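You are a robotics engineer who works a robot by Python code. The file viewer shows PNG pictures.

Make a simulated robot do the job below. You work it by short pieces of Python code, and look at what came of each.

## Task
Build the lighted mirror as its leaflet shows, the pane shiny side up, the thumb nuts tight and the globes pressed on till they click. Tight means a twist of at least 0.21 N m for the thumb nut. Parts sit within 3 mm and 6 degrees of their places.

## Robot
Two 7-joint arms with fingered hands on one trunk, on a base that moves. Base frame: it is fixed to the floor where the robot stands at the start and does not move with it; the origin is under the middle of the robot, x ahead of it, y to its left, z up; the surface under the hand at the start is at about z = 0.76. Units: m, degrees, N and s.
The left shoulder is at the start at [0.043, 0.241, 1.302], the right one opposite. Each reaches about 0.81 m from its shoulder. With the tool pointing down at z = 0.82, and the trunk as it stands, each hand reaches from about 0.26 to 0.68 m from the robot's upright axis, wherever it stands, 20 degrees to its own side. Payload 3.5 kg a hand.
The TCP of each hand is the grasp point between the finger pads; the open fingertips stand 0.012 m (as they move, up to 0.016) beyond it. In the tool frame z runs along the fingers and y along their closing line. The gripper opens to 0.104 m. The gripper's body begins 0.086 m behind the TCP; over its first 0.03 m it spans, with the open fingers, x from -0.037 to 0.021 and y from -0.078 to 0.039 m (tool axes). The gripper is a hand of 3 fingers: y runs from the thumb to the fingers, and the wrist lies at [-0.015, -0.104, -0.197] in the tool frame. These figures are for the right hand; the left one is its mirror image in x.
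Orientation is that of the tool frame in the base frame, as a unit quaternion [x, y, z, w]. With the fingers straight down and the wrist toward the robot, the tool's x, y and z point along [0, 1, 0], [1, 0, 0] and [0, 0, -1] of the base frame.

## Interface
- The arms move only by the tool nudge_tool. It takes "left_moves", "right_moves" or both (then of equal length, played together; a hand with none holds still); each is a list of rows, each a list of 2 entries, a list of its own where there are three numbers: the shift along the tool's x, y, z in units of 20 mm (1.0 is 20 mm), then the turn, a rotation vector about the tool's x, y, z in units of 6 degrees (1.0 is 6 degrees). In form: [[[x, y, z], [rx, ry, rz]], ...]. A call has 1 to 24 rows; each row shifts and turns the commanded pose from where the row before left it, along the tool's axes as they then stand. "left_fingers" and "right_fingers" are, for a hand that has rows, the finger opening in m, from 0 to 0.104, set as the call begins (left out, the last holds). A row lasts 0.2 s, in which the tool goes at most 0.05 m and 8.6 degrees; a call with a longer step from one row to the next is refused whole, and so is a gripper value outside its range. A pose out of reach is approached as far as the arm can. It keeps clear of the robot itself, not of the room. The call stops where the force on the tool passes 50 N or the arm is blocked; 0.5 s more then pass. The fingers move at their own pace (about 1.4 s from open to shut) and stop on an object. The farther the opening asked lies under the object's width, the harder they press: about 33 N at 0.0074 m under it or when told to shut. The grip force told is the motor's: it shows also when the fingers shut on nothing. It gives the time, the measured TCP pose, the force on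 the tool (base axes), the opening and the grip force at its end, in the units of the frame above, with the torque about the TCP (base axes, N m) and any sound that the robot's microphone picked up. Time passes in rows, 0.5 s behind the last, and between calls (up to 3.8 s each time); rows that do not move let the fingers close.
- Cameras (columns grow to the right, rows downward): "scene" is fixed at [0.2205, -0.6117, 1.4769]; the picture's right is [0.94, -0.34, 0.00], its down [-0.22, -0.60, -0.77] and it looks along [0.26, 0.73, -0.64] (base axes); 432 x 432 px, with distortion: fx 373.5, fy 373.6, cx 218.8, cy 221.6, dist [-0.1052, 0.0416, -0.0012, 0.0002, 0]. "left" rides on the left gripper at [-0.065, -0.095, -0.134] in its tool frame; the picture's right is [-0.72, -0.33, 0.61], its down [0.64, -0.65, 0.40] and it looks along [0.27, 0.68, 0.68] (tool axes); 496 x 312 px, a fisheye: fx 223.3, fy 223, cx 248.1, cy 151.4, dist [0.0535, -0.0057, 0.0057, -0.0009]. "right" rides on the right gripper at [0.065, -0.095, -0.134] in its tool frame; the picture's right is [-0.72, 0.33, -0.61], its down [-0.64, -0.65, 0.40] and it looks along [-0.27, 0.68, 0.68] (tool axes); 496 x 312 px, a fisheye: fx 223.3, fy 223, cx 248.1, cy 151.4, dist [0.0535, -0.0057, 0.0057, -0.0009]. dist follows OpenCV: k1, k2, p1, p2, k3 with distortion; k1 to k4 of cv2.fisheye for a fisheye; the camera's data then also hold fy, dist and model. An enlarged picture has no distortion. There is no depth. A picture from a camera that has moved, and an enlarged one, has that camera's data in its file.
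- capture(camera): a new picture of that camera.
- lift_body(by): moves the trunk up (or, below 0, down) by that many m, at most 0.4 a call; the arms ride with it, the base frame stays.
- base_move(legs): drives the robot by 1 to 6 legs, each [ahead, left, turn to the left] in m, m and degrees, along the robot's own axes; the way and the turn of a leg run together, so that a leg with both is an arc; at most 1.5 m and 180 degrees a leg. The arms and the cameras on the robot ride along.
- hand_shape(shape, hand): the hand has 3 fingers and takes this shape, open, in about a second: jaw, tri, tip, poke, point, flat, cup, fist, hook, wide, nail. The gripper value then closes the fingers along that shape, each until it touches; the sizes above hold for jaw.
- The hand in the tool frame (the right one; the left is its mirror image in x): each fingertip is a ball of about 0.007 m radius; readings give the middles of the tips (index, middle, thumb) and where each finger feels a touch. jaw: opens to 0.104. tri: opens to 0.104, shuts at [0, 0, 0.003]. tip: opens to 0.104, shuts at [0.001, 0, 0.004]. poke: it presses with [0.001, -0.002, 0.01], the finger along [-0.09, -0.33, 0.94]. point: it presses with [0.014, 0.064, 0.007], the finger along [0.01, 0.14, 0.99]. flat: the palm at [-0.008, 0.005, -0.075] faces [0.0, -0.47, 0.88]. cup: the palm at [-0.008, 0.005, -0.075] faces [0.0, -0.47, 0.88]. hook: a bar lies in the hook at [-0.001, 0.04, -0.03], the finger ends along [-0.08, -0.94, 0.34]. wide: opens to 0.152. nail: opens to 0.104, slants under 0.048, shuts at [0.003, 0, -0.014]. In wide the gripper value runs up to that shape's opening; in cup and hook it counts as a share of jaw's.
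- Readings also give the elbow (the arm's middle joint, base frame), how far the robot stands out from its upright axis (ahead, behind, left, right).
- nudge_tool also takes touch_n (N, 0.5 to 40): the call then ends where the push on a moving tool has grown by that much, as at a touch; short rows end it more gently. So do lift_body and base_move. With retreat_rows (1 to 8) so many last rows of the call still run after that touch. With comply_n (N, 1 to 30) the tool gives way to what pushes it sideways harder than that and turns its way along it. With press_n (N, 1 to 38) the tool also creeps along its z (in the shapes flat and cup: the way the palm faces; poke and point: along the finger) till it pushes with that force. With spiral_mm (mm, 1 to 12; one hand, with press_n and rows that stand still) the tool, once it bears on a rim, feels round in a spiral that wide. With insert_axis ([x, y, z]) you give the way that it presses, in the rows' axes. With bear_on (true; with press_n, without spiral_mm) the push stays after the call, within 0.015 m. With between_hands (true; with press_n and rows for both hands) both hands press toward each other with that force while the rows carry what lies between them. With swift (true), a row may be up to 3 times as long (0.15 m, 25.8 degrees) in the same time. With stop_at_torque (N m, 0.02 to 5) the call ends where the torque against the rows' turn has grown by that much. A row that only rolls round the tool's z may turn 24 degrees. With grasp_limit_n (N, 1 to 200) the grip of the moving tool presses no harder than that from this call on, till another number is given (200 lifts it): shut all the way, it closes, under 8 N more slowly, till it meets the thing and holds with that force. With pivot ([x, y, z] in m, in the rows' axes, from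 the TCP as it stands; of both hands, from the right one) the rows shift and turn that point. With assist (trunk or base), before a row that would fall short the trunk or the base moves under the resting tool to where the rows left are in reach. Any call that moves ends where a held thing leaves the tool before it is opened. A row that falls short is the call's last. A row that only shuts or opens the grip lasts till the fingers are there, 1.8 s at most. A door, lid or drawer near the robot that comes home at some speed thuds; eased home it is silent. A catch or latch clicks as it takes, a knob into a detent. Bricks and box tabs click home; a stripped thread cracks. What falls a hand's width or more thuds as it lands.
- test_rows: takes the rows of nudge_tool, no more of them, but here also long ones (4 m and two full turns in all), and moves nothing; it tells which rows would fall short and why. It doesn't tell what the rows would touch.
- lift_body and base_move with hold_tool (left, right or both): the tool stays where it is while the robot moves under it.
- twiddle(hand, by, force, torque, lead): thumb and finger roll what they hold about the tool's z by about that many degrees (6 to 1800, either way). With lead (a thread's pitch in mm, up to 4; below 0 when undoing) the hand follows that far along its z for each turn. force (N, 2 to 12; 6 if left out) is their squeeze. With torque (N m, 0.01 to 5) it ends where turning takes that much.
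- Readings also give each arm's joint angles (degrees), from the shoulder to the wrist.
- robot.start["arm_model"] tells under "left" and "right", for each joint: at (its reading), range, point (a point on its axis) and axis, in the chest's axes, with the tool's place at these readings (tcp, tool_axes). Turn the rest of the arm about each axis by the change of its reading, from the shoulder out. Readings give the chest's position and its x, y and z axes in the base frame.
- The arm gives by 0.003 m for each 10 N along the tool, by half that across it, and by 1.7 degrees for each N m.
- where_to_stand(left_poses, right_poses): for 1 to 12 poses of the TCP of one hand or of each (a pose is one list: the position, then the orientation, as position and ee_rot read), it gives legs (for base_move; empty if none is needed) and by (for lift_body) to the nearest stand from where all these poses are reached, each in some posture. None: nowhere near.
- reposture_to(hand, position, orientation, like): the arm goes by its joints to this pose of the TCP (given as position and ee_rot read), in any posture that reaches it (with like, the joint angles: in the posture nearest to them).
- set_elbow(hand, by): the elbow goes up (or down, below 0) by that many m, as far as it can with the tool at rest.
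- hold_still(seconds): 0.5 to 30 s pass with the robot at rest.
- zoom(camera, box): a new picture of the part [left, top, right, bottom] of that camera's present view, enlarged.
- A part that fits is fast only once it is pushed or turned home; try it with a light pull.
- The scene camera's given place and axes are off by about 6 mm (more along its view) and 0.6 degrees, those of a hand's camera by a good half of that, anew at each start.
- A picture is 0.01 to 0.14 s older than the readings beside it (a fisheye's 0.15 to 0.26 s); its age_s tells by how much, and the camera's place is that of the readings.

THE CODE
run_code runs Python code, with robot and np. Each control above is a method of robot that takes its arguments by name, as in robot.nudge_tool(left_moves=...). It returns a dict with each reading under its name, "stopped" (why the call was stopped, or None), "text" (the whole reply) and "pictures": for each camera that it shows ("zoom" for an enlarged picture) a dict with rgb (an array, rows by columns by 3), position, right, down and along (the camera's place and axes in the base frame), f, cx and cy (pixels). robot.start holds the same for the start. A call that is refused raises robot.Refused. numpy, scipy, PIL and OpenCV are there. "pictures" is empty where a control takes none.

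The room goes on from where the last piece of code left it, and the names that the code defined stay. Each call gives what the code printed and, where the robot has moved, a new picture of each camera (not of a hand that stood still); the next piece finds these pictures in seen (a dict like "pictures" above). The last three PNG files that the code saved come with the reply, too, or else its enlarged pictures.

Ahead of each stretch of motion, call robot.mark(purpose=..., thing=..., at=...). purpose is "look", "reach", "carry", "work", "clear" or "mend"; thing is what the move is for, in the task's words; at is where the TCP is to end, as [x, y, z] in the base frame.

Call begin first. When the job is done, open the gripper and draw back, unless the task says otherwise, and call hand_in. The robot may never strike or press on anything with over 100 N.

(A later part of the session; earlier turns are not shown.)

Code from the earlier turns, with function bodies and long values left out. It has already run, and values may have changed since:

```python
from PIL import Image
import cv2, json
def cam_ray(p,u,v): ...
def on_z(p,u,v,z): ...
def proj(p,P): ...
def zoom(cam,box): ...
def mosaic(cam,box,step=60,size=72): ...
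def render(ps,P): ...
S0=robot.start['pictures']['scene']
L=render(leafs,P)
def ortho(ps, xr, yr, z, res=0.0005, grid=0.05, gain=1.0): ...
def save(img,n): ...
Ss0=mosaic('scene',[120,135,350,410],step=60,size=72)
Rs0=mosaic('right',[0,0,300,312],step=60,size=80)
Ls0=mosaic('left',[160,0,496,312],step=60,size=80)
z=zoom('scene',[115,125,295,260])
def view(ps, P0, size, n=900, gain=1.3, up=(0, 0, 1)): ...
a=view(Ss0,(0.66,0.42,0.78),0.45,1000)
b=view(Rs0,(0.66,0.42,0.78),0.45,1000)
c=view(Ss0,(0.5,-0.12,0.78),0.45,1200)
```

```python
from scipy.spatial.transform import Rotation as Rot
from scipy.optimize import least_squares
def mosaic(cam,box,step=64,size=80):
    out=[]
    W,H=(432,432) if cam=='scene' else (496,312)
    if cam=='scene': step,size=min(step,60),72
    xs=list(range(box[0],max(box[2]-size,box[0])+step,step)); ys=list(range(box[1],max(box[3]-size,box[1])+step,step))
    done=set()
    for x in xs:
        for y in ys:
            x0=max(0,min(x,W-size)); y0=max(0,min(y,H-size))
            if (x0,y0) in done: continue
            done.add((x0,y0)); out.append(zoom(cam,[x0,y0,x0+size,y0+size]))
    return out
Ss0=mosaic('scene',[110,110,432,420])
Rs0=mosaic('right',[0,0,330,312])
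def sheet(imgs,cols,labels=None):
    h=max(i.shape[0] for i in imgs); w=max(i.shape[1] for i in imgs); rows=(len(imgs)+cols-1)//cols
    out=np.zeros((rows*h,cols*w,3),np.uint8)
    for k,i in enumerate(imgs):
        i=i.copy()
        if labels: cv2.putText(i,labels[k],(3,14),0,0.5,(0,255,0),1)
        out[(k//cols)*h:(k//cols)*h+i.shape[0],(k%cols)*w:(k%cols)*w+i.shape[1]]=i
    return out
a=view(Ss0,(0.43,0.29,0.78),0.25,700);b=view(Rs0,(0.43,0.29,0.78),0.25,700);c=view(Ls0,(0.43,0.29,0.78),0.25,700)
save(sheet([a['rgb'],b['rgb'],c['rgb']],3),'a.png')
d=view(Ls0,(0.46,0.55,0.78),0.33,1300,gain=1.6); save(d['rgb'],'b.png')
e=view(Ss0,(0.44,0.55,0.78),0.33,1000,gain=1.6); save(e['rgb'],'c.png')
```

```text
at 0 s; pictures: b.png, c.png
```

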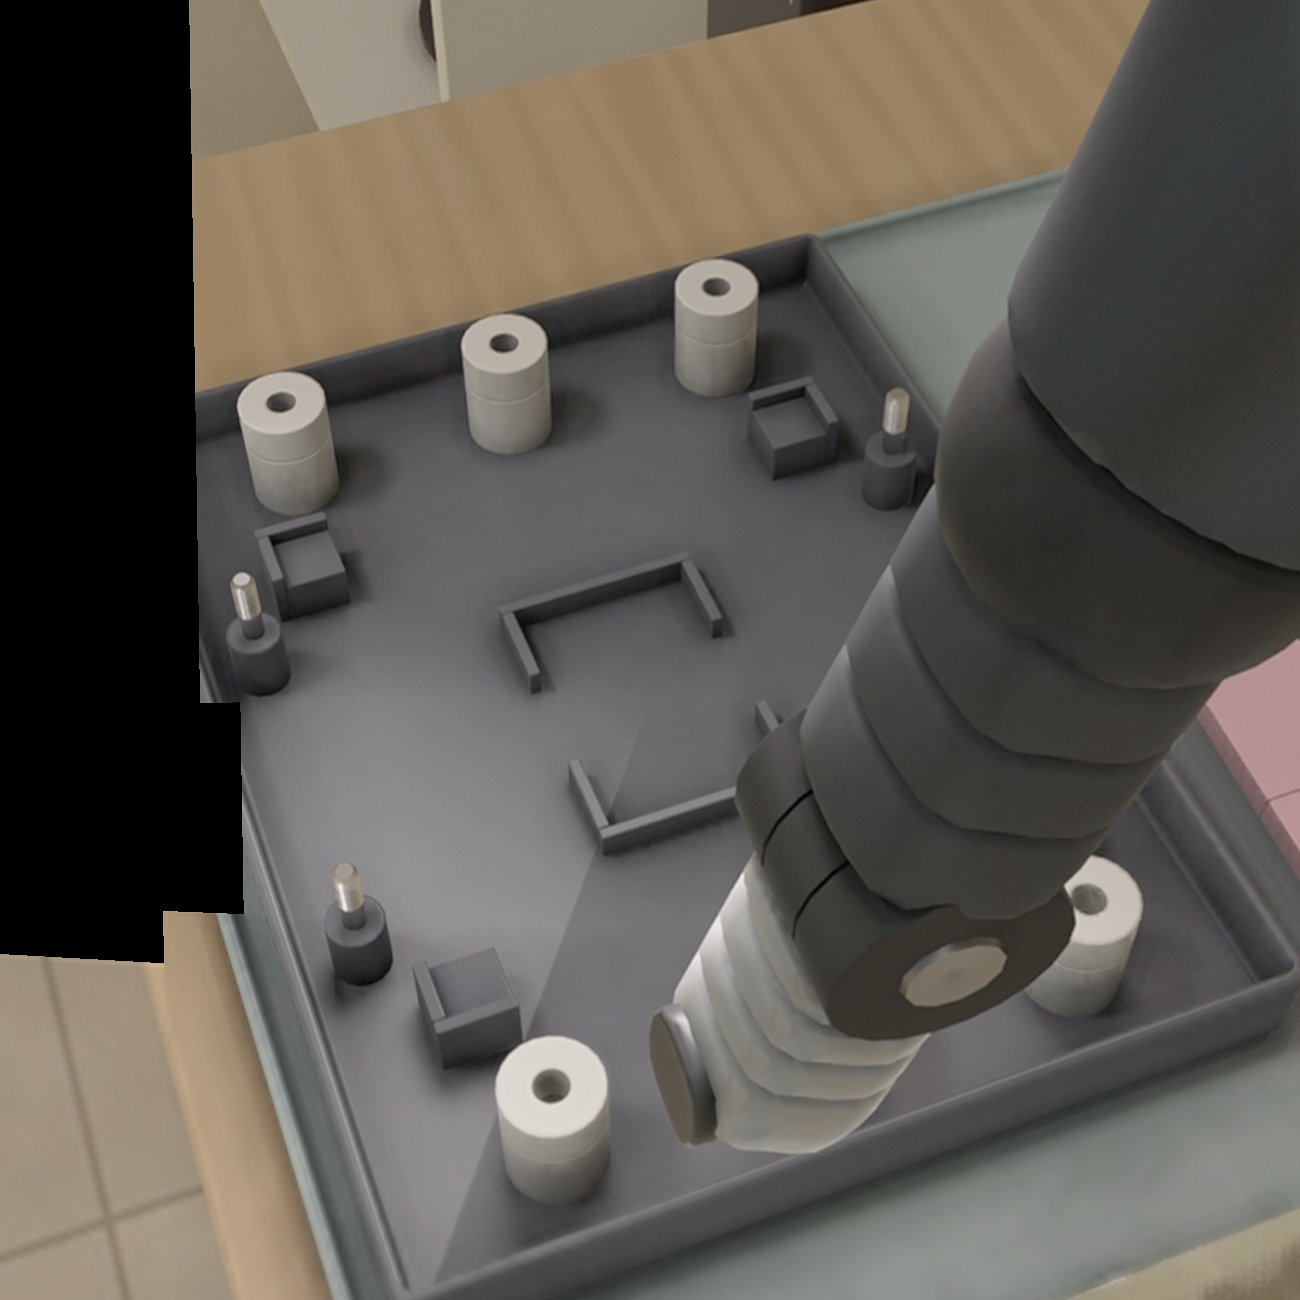

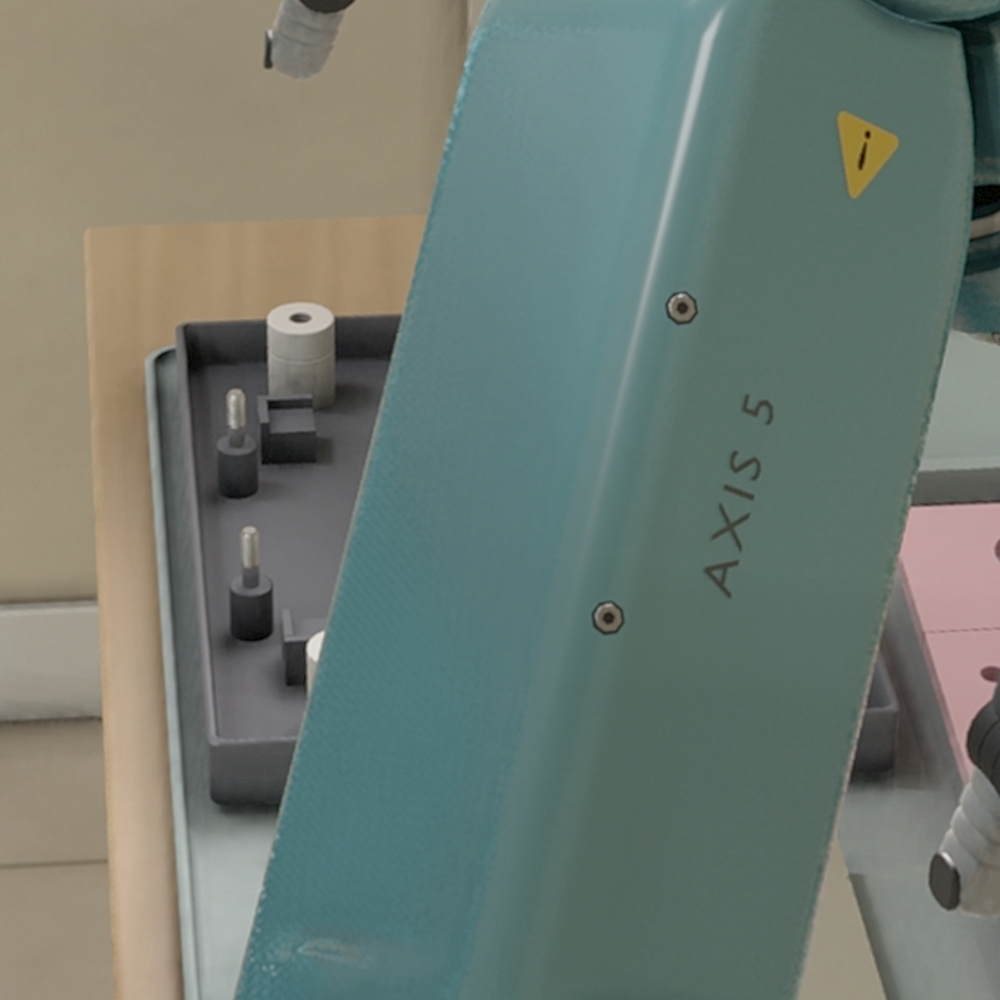

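```python
SH={}  # shots
def basis(p): return np.stack([p['right'],p['down'],p['along']],1).astype(float)
def orth(M):
    U,_,Vt=np.linalg.svd(M); return U@Vt
def addshot(name,cam,ps):
    SH[name]={'cam':cam,'ps':ps,'o':np.array(ps[0]['position'],float)}
addshot('S0','scene',Ss0); addshot('R0','right',Rs0); addshot('L0','left',Ls0)
SH['S0']['R']=orth(basis(robot.start['pictures']['scene']))
SH['R0']['R']=orth(basis(robot.start['pictures']['right']))
SH['L0']['R']=orth(basis(robot.start['pictures']['left']))
for k,c in (('S0','scene'),('R0','right'),('L0','left')): print(SH[k]['o'],robot.start['pictures'][c]['position'],SH[k]['ps'][3]['along'],robot.start['pictures'][c]['along'])
def blob(q,c0=None,dark=True,rad=None,thr=0.5,ch=None):
    g=q['rgb'].astype(np.float32); g=g.mean(-1) if ch is None else g@np.array(ch,np.float32)
    g=cv2.GaussianBlur(g,(0,0),1.2); n=g.shape[0]
    if not dark: g=-g
    c0=c0 if c0 is not None else (n/2,n/2); rad=rad or n/4
    yy,xx=np.mgrid[:n,:n]; m=np.hypot(xx-c0[0],yy-c0[1])<rad
    g2=np.where(m,cv2.GaussianBlur(g,(0,0),3),1e9); iy,ix=np.unravel_index(g2.argmin(),g.shape)
    lo=g[iy,ix]; hi=np.median(g[np.hypot(xx-ix,yy-iy)<rad])
    b=(g<lo+(hi-lo)*thr).astype(np.uint8); nl,lab=cv2.connectedComponents(b)
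    mk=(lab==lab[iy,ix]).astype(np.uint8)
    cs,_=cv2.findContours(mk,cv2.RETR_EXTERNAL,cv2.CHAIN_APPROX_NONE); c=max(cs,key=len)
    h=cv2.convexHull(c); M=cv2.moments(h)
    if M['m00']==0: return (ix,iy),h
    return (M['m10']/M['m00'],M['m01']/M['m00']),h
guess={'n1':(0.572,-0.039,0.772),'n2':(0.53,-0.24,0.772),'n3':(0.468,-0.016,0.772),'n4':(0.404,-0.136,0.772),
'fh1':(0.584,0.328,0.775),'fh2':(0.587,0.42,0.782),'fh3':(0.75,0.312,0.775),'fh4':(0.755,0.405,0.782)}
V={}
for s in ('S0','R0','L0'):
    V[s]=view(SH[s]['ps'],(0.52,-0.10,0.775),0.45,1100)
    V[s+'f']=view(SH[s]['ps'],(0.62,0.35,0.775),0.45,1100)
save(V['R0']['rgb'],'a.png'); save(V['L0']['rgb'],'b.png'); save(V['L0f']['rgb'],'c.png')
```

```text
[ 0.2205 -0.6117  1.4769] [ 0.2205 -0.6117  1.4769] [ 0.2647  0.7253 -0.6355] [ 0.2647  0.7253 -0.6355]
[ 0.3731 -0.0066  1.2147] [ 0.3731 -0.0066  1.2147] [ 0.6857 -0.2675 -0.677 ] [ 0.6857 -0.2675 -0.677 ]
[0.3099 0.2403 1.2008] [0.3099 0.2403 1.2008] [ 0.6841  0.2689 -0.678 ] [ 0.6841  0.2689 -0.678 ]
at 0 s; pictures: a.png, b.png, c.png
```

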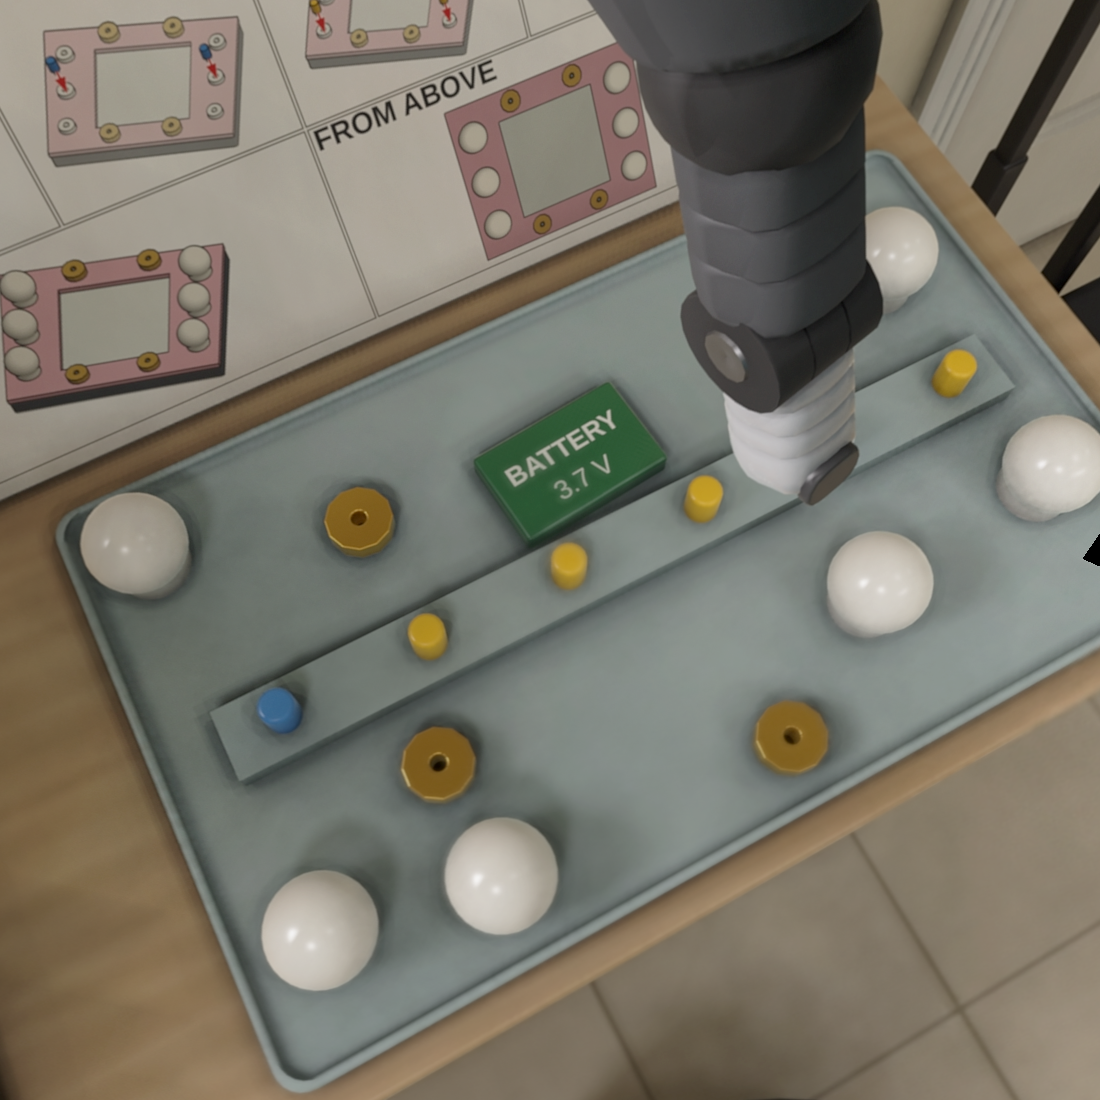

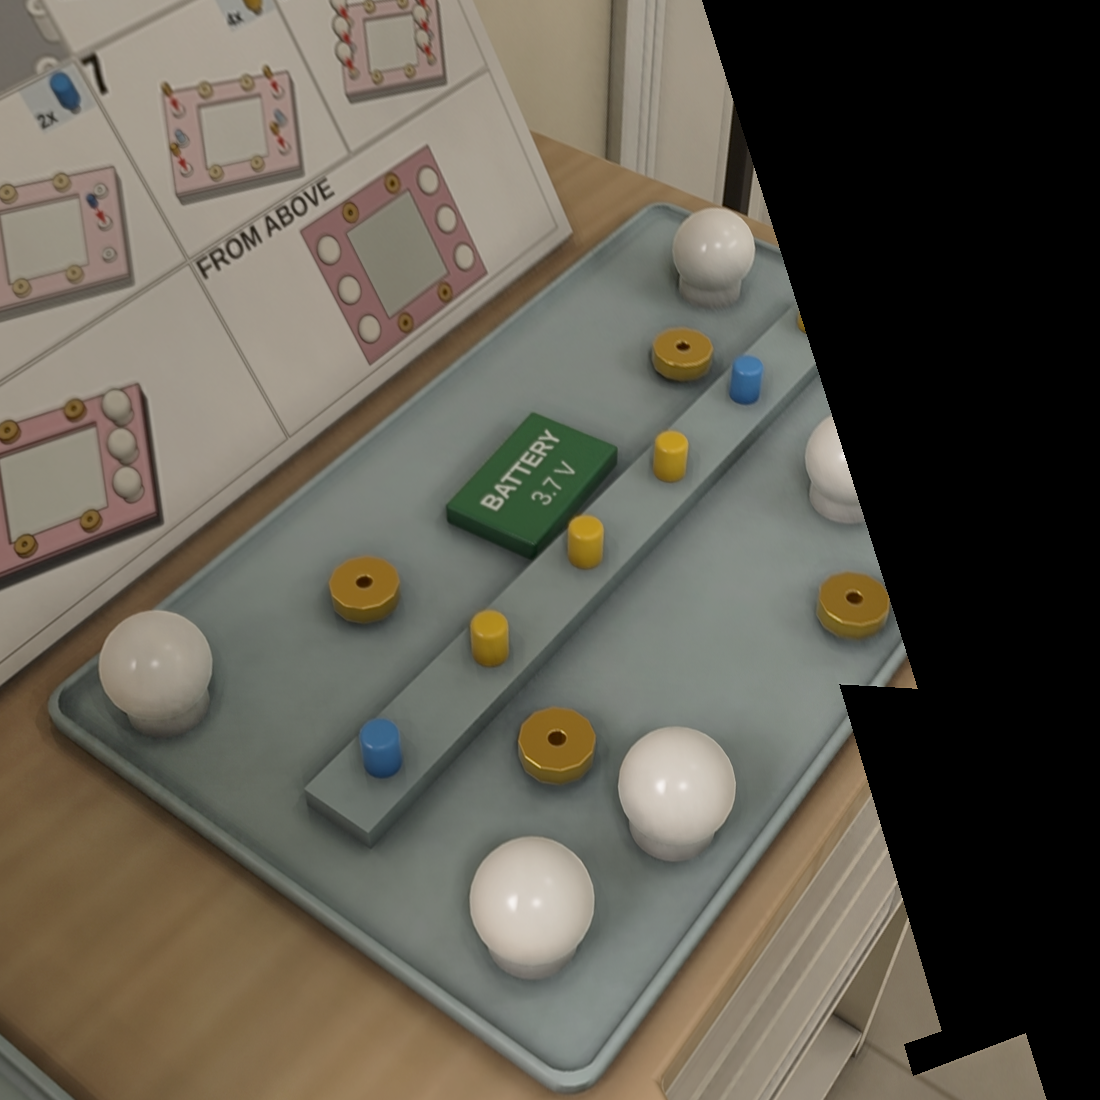

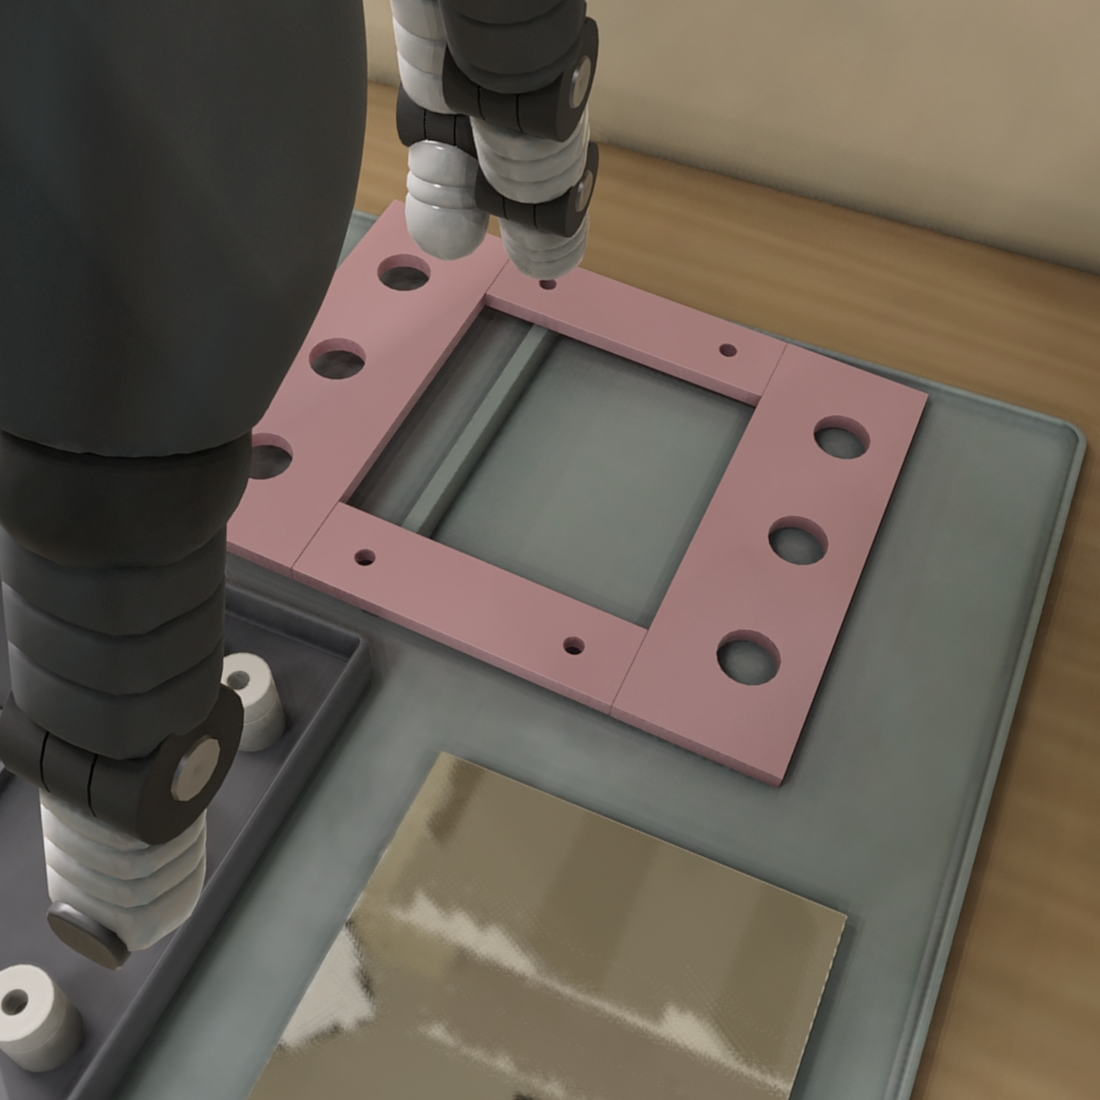

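```python
OBS=[]  # (shot,point,ray in cam frame,sigma rad)
def addobs(s,name,q,uv,sig=0.0004):
    d=cam_ray(q,uv[0],uv[1]); 
    OBS[:]=[o for o in OBS if not(o[0]==s and o[1]==name)]
    OBS.append((s,name,SH[s]['R'].T@d,sig))
def crop(s,q,uv,size=0.03,n=200,dist=None,gain=1.3):
    d=cam_ray(q,uv[0],uv[1]); o=SH[s]['o']; t=dist or (0.775-o[2])/d[2]
    return view(SH[s]['ps'],o+d*t,size,n,gain=gain)
def holes(s,q,dct,size=0.025,**kw):
    ims=[];lab=[]
    for k,uv in dct.items():
        c=crop(s,q,uv,size); (u,v),h=blob(c,**kw); addobs(s,k,c,(u,v))
        im=c['rgb'].copy(); cv2.polylines(im,[h],True,(0,255,0),1); cv2.drawMarker(im,(int(round(u)),int(round(v))),(255,0,0),0,8,1); ims.append(im); lab.append(s+k)
    return ims,lab
Vs=view(Ss0,(0.5,-0.12,0.78),0.45,1200); Vsf=view(Ss0,(0.66,0.42,0.78),0.45,1000); Vrf=view(Rs0,(0.66,0.42,0.78),0.45,1000)
I=[];Lb=[]
for s,q,dct in [('S0',Vs,{'n1':(623,421),'n2':(807,809),'n3':(367,475),'n4':(351,751)}),
 ('R0',V['R0'],{'n1':(358,518),'n3':(438,762),'n4':(792,736)}),
 ('L0',V['L0'],{'n1':(364,581),'n2':(682,346),'n3':(556,738),'n4':(853,597)}),
 ('S0',Vsf,{'fh1':(370,670)}),
 ('R0',Vrf,{'fh1':(450,707),'fh2':(349,556),'fh3':(810,555),'fh4':(690,430)}),
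 ('L0',V['L0f'],{'fh1':(574,646),'fh2':(365,557),'fh3':(728,350)}),
 ('L0',d,{'kLn':(281,402),'kLm':(504,343),'kLf':(716,287),'kRn':(551,1085)}),
 ('S0',e,{'kLn':(300,318)}),('R0',Vrf,{'kRf':(166,579)}),('L0',V['L0f'],{'kRf':(238,679)})]:
    i,l=holes(s,q,dct,thr=0.6); I+=i; Lb+=l
save(sheet(I,7,Lb),'a.png')
```

```text
at 0 s; pictures: a.png
```

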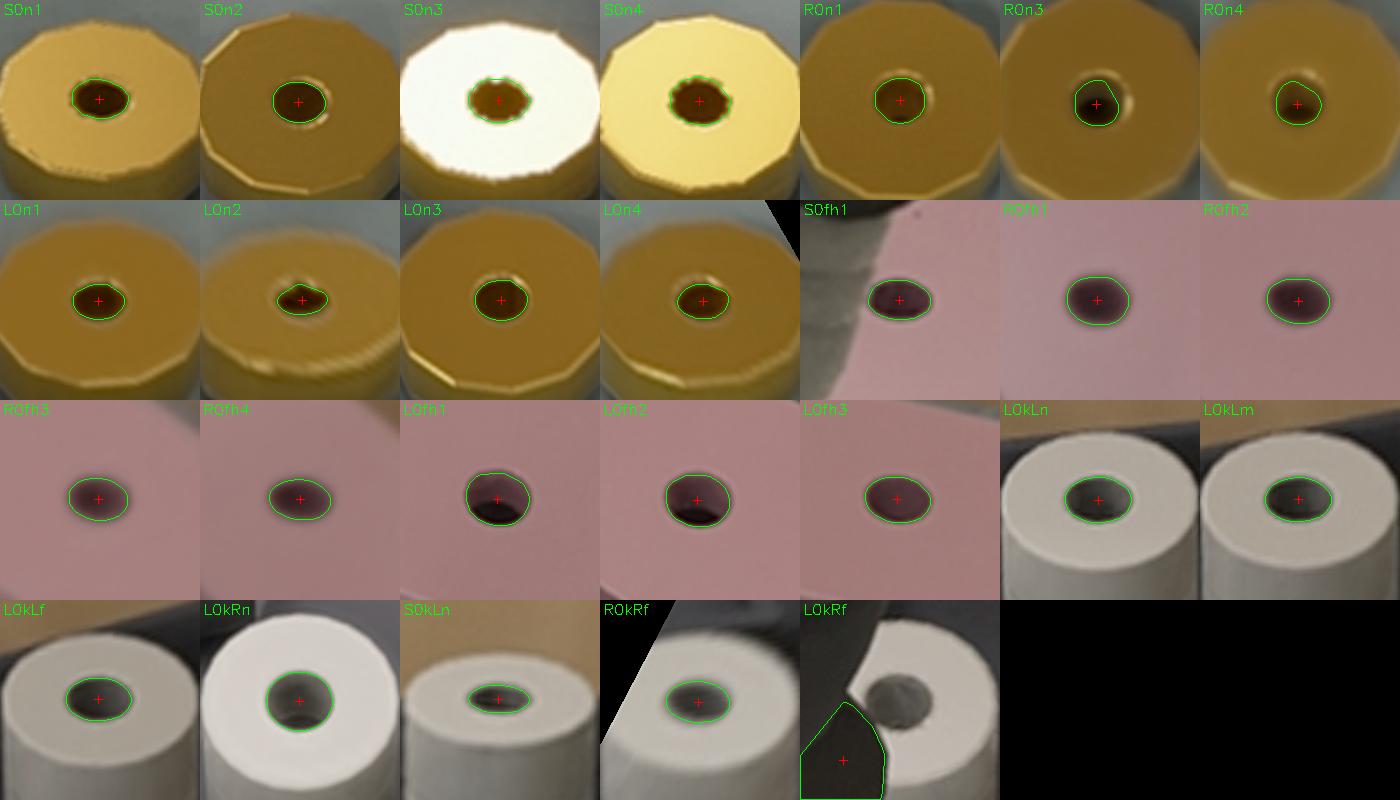

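```python
def man(s,q,dct,sig=0.0008):
    for k,uv in dct.items(): addobs(s,k,q,uv,sig)
c=crop('L0',V['L0f'],(238,679),0.025); addobs('L0','kRf',c,(98,102))
man('S0',Vs,{'bFL':(688,515),'bNL':(593,556),'bFR':(780,632),'bNR':(683,675),'rFL':(441,326),'rNL':(374,348),'rFR':(849,1013),'rNR':(769,1044),
 'l1':(1077,469),'l2':(1120,523),'l3':(991,580),'l4':(1031,634),'l5':(838,151),'l6':(860,206),'l7':(769,200),'l8':(790,253)},0.0005)
man('R0',V['R0'],{'bFL':(475,463),'bFR':(610,383),'bNR':(667,453),'bNL':(531,537),'rFL':(210,711),'rNL':(241,780),'rFR':(976,336),'rNR':(1015,385),
 'l1':(510,101),'l2':(571,75),'l3':(542,224),'l4':(598,199),'l5':(74,268),'l6':(149,258),'l7':(77,372),'l8':(148,360)})
man('L0',V['L0'],{'bFL':(447,507),'bFR':(534,413),'bNR':(616,446),'bNL':(532,544),'rFL':(307,792),'rNL':(371,834),
 'l1':(351,212),'l2':(392,183),'l3':(406,322),'l4':(445,291),'l5':(9,430),'l6':(74,408),'l7':(25,545),'l8':(91,519)})
man('S0',Vsf,{'fNR':(391,821),'fFR':(881,725),'wFL':(627,461),'wNR':(430,695),'wFR':(735,640),'pFR':(303,877),'fk1':(474,753),'fk2':(618,726),'fk3':(758,699),'fk6':(585,416)},0.0005)
man('R0',Vrf,{'fNR':(531,911),'fFR':(986,688),'fNL':(230,441),'fFL':(615,315),'wNL':(369,508),'wFL':(631,413),'wNR':(523,730),'wFR':(804,608),'pFL':(277,723),'fk1':(592,801),'fk2':(729,738),'fk3':(856,677),'fk4':(341,449),'fk5':(462,408),'fk6':(574,370)})
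man('L0',V['L0f'],{'fNR':(778,779),'fFR':(928,394),'fFL':(396,200),'wNL':(340,501),'wFL':(486,293),'wNR':(646,629),'wFR':(760,397),'pFR':(847,915),'pFL':(442,752),'fk1':(749,657),'fk2':(798,540),'fk3':(842,437),'fk5':(337,358),'fk6':(404,272)})
man('L0',d,{'sLn':(243,579),'sRn':(345,870),'sLf':(898,393)}); man('S0',e,{'sLn':(235,392),'sRn':(250,530)},0.0005)
CAL={c:np.zeros(6) for c in('scene','left','right')}; SN={}
PT={}
def shotpose(s,cal=None,sn=None):
    cal=cal if cal is not None else CAL[SH[s]['cam']]; sn=sn if sn is not None else SN.get(s,np.zeros(6))
    R=SH[s]['R']; x=cal+sn
    return SH[s]['o']+R@x[:3], R@Rot.from_rotvec(x[3:]).as_matrix()
def tri(name):
    A=np.zeros((3,3));b=np.zeros(3)
    for s,n,r,sg in OBS:
        if n==name:
            o,R=shotpose(s); dd=R@r; M=np.eye(3)-np.outer(dd,dd); A+=M; b+=M@o
    return np.linalg.solve(A,b)
EXTRA=[]
def BA(verbose=True):
    from collections import Counter
    from scipy.sparse import lil_matrix
    cnt=Counter(o[1] for o in OBS); names=[n for n in cnt if cnt[n]>=2]
    cams=list(CAL); shots=sorted({o[0] for o in OBS if SH[o[0]]['cam']!='scene' and cnt[o[1]]>=2})
    ob=[o for o in OBS if cnt[o[1]]>=2]
    x0=np.concatenate([CAL[c] for c in cams]+[SN.get(s,np.zeros(6)) for s in shots]+[tri(n) for n in names])
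    i0=18+6*len(shots); ni={n:i for i,n in enumerate(names)}
    alls=sorted({o[0] for o in ob}); si=np.array([alls.index(o[0]) for o in ob]); pi=np.array([ni[o[1]] for o in ob])
    rr=np.array([o[2] for o in ob]); sg=np.array([o[3] for o in ob])
    e1=np.cross(rr,[0.01,1,0.02]); e1/=np.linalg.norm(e1,axis=1)[:,None]; e2=np.cross(rr,e1)
    def f(x):
        P=x[i0:].reshape(-1,3); os_=[];Rs=[]
        for s in alls:
            k=cams.index(SH[s]['cam']); sn=x[18+6*shots.index(s):24+6*shots.index(s)] if s in shots else np.zeros(6)
            o,R=shotpose(s,x[6*k:6*k+6],sn); os_.append(o);Rs.append(R)
        os_=np.array(os_);Rs=np.array(Rs)
        q=np.einsum('nij,ni->nj',Rs[si],P[pi]-os_[si]); q/=np.linalg.norm(q,axis=1)[:,None]
        res=[np.stack([(q*e1).sum(1)/sg,(q*e2).sum(1)/sg],1).ravel()]
        for k,c in enumerate(cams):
            w=np.array([.004,.004,.008,.007,.007,.007]) if c=='scene' else np.array([.002,.002,.003,.004,.004,.004])
            res.append(x[6*k:6*k+6]/w)
        res.append((x[18:i0].reshape(-1,6)/np.array([.0004]*3+[.0012]*3)).ravel())
        PP={n:P[i] for n,i in ni.items()}
        for g in EXTRA: res.append(np.atleast_1d(g(PP,x)))
        return np.concatenate(res)
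    r=least_squares(f,x0,x_scale=0.001,loss='soft_l1',f_scale=2.0); x=r.x
    for k,c in enumerate(cams): CAL[c]=x[6*k:6*k+6]
    for k,s in enumerate(shots): SN[s]=x[18+6*k:24+6*k]
    for n,i in ni.items(): PT[n]=x[i0+3*i:i0+3*i+3]
    e_=np.hypot(*r.fun[:2*len(ob)].reshape(-1,2).T)
    if verbose:
        print('rms',np.sqrt((e_**2).mean()),'bad',[(o[0],o[1],round(v,1)) for o,v in zip(ob,e_) if v>3])
        cov=np.linalg.inv(r.jac.T@r.jac); sd=np.sqrt(np.diag(cov))
        for k,c in enumerate(cams): print(c,np.round(CAL[c][:3]*1000,2),np.round(np.degrees(CAL[c][3:]),2),'sd',np.round(sd[6*k:6*k+3]*1000,2),np.round(np.degrees(sd[6*k+3:6*k+6]),2))
    return r
np.set_printoptions(precision=4,suppress=True,linewidth=160)
BA()
for n in PT: print(n,PT[n])
```

```text
rms 0.7917117199207293 bad [('L0', 'rFL', np.float64(3.3))]
scene [ 4.21 -2.25 -2.78] [ 0.29  0.37 -0.67] sd [2.97 2.92 5.8 ] [0.16 0.17 0.2 ]
left [-0.08 -0.45  0.44] [-0.17  0.04  0.02] sd [1.65 1.71 2.09] [0.17 0.16 0.16]
right [-1.1   1.   -1.43] [-0.13  0.08  0.15] sd [1.66 1.53 2.01] [0.17 0.17 0.15]
n1 [ 0.5692 -0.0403  0.7814]
n2 [ 0.5317 -0.2359  0.7814]
n3 [ 0.4656 -0.0166  0.7809]
n4 [ 0.4021 -0.1347  0.7808]
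fh1 [0.5721 0.3244 0.7836]
fh2 [0.579  0.4131 0.7914]
fh3 [0.7454 0.3103 0.7848]
kLn [0.3987 0.6483 0.8069]
kRf [0.5041 0.4256 0.8079]
bFL [ 0.5667 -0.0941  0.7782]
bNL [ 0.5248 -0.0952  0.7788]
bFR [ 0.5669 -0.1622  0.7795]
bNR [ 0.525  -0.1627  0.7803]
rFL [0.5305 0.0468 0.7777]
rNL [0.5005 0.0488 0.7776]
rFR [ 0.5005 -0.3105  0.7789]
rNR [ 0.4716 -0.3077  0.7798]
l1 [ 0.6784 -0.1836  0.8319]
l2 [ 0.6762 -0.2127  0.8321]
l3 [ 0.6501 -0.1812  0.7825]
l4 [ 0.6478 -0.2102  0.7828]
l5 [0.6963 0.0054 0.8362]
l6 [ 0.6904 -0.0214  0.8296]
l7 [0.6788 0.0264 0.8012]
l8 [ 0.6727 -0.0006  0.7952]
fNR [0.549  0.238  0.7735]
fFR [0.7565 0.2198 0.7762]
wFL [0.736  0.4231 0.7935]
wNR [0.59   0.3009 0.7814]
wFR [0.724  0.2896 0.7819]
pFR [0.501  0.2051 0.7851]
fk1 [0.5927 0.2607 0.7788]
fk2 [0.6541 0.2558 0.7787]
fk3 [0.7154 0.2507 0.7795]
fk6 [0.7322 0.4621 0.7973]
fFL [0.773  0.4834 0.8026]
wNL [0.6009 0.4337 0.7929]
pFL [0.5132 0.3537 0.7844]
fk5 [0.6712 0.4675 0.7968]
sLn [0.3688 0.5887 0.8127]
sRn [0.3616 0.4998 0.8123]
at 0 s; pictures: none, as the robot has not moved
```

```python
def cps(s):
    o,R=shotpose(s); D=R@SH[s]['R'].T; out=[]
    for p in SH[s]['ps']:
        q=dict(p); q['position']=o
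        B=D@orth(basis(p)); q['right'],q['down'],q['along']=B[:,0],B[:,1],B[:,2]; out.append(q)
    return out
def ray(s,q,uv):
    o,R=shotpose(s); return o,R@SH[s]['R'].T@cam_ray(q,uv[0],uv[1])
def atz(s,q,uv,z):
    o,dd=ray(s,q,uv); return o+dd*(z-o[2])/dd[2]
def obs_atz(s,name,z):
    r=[o for o in OBS if o[0]==s and o[1]==name][0][2]; o,R=shotpose(s); dd=R@r; return o+dd*(z-o[2])/dd[2]
save(ortho(cps('L0'),(0.33,0.53),(0.19,0.39),0.7847,res=0.0002,grid=0.02,gain=1.3),'a.png')
for n in ('kLn','kLm','kLf','kRn','kRf'): print(n,obs_atz('L0',n,0.8073))
for n in ('sLn','sRn','sLf'): print(n,obs_atz('L0',n,0.8125))
b=view(Rs0,(0.42,0.21,0.78),0.2,900,gain=1.5); save(b['rgb'],'b.png')
b=view(Ss0,(0.47,0.21,0.78),0.12,700,gain=1.5); save(b['rgb'],'c.png')
```

```text
kLn [0.3986 0.6479 0.8073]
kLm [0.4602 0.6432 0.8073]
kLf [0.5217 0.6384 0.8073]
kRn [0.3814 0.4357 0.8073]
kRf [0.5044 0.4259 0.8073]
sLn [0.369  0.5889 0.8125]
sRn [0.3615 0.4997 0.8125]
sLf [0.5428 0.5756 0.8125]
at 0 s; pictures: a.png, b.png, c.png
```

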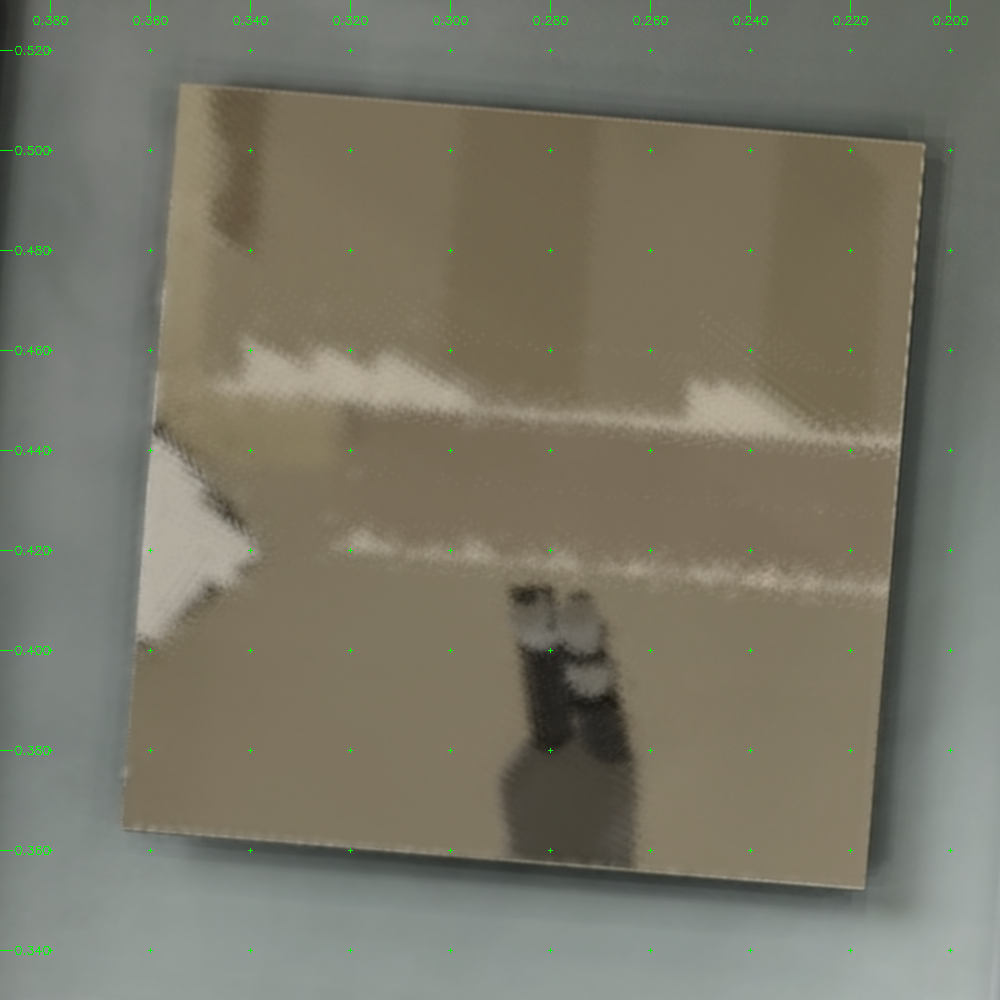

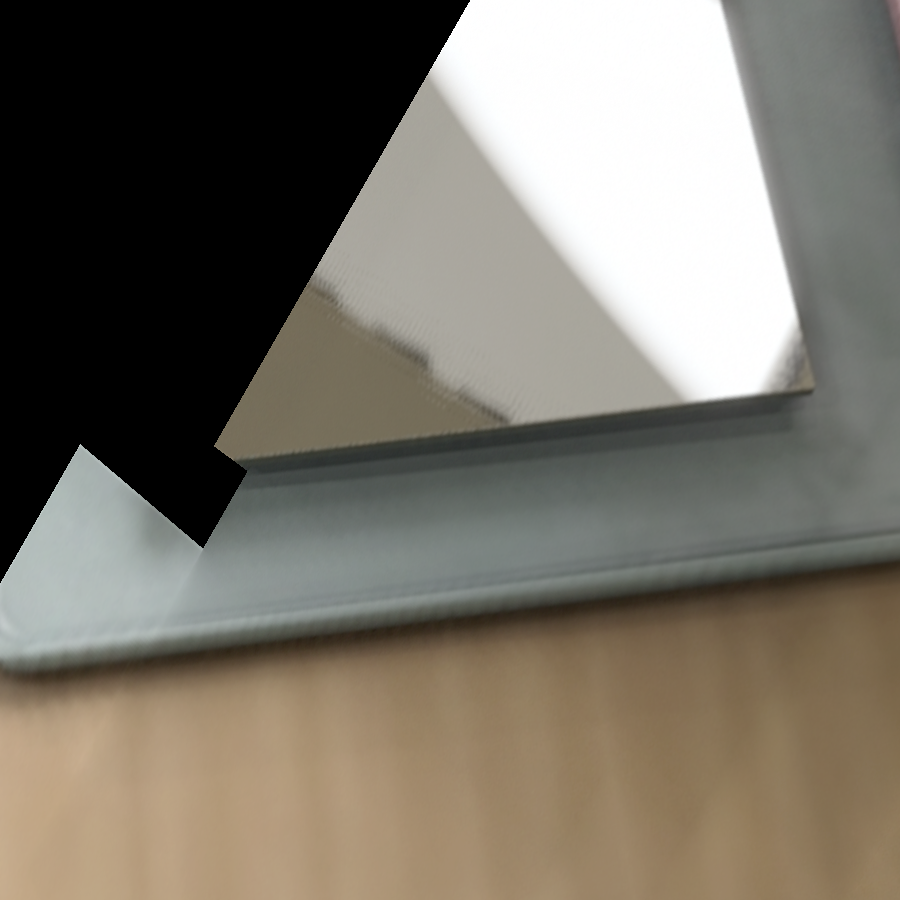

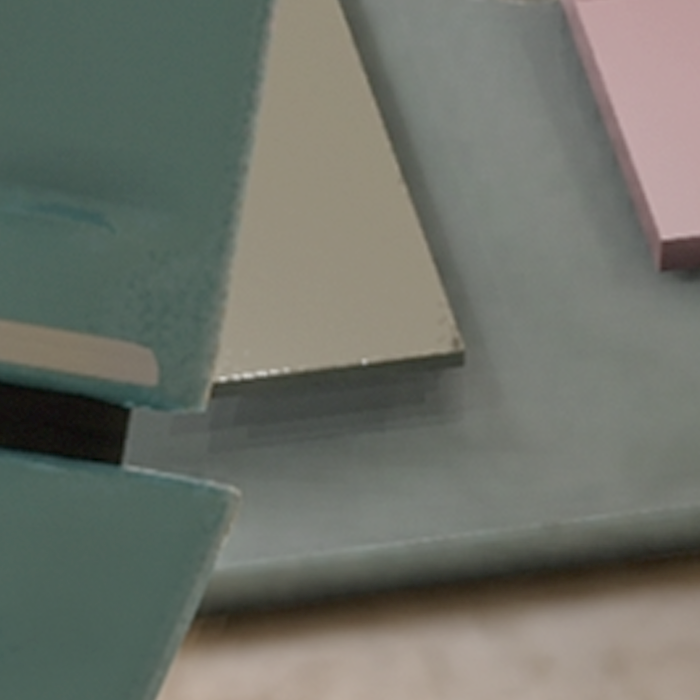

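```python
def Rtool(yaw):  # yaw deg: direction of tool y in the base xy plane; z down
    return Rot.from_euler('z',yaw,degrees=True).as_matrix()@np.array([[0,1,0],[1,0,0],[0,0,-1.]]).T
def pose7(p,yaw): return list(map(float,p))+list(map(float,Rot.from_matrix(Rtool(yaw)).as_quat()))
print(on_z(S0,[100,150,60,160,230],[192,183,198,10,10],0.0))
print(on_z(S0,[125,255],[143,128],0.76))
ps=[pose7((0.55,-0.28,0.80),-35),pose7((0.42,-0.27,0.80),-45),pose7((0.60,0.04,0.80),0),pose7((0.52,0.64,0.88),55),pose7((0.40,0.65,0.88),65),pose7((0.38,0.435,0.82),55),pose7((0.52,0.64,0.82),55)]
r=robot.where_to_stand(right_poses=ps); print(r['text'])
ps2=[pose7((0.55,-0.28,0.80),-45),pose7((0.42,-0.27,0.80),-55),pose7((0.60,0.04,0.80),-10),pose7((0.52,0.64,0.88),35),pose7((0.40,0.65,0.88),45),pose7((0.38,0.435,0.82),30)]
r=robot.where_to_stand(left_poses=ps2); print(r['text'])
r=robot.where_to_stand(left_poses=[pose7((0.67,0.462,0.795),-94.5),pose7((0.46,0.637,0.83),-94.5)],right_poses=[pose7((0.654,0.262,0.78),85.5),pose7((0.443,0.437,0.83),85.5)]); print(r['text'])
```

```text
[[ 0.169   1.6621  0.    ]
 [ 0.5222  1.6503 -0.    ]
 [-0.103   1.6873  0.    ]
 [ 2.1387  8.4482  0.    ]
 [ 3.5764  7.8662  0.    ]]
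[[0.3308 0.8166 0.76  ]
 [0.8894 0.7583 0.76  ]]
legs: [[0.075, 0.225, 0.0], [0.0, 0.0, 60.0]]
by: -0.1
legs: [[0.075, -0.075, 0.0]]
by: -0.3
legs: [[0.15, 0.45, 0.0]]
by: -0.2
at 0 s; pictures: scene
```

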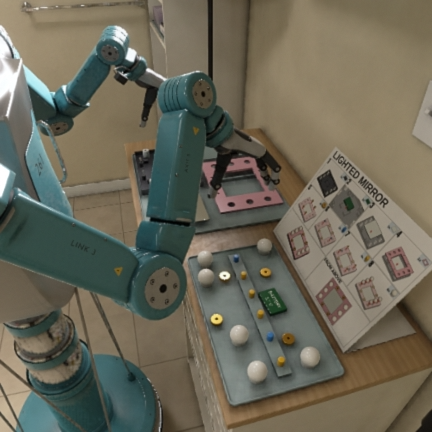

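```python
z=zoom('scene',[0,180,252,432]); save(cv2.resize((255*(z['rgb']/255.)**(1/1.5)).astype(np.uint8),None,fx=2.2,fy=2.2,interpolation=cv2.INTER_CUBIC),'a.png')
z2=zoom('right',[0,130,200,312]); save(cv2.resize((255*(z2['rgb']/255.)**(1/1.5)).astype(np.uint8),None,fx=2,fy=2,interpolation=cv2.INTER_CUBIC),'b.png')
z3=zoom('left',[300,120,496,312]); save(cv2.resize((255*(z3['rgb']/255.)**(1/1.5)).astype(np.uint8),None,fx=2,fy=2,interpolation=cv2.INTER_CUBIC),'c.png')
```

```text
at 0 s; pictures: a.png, b.png, c.png
```

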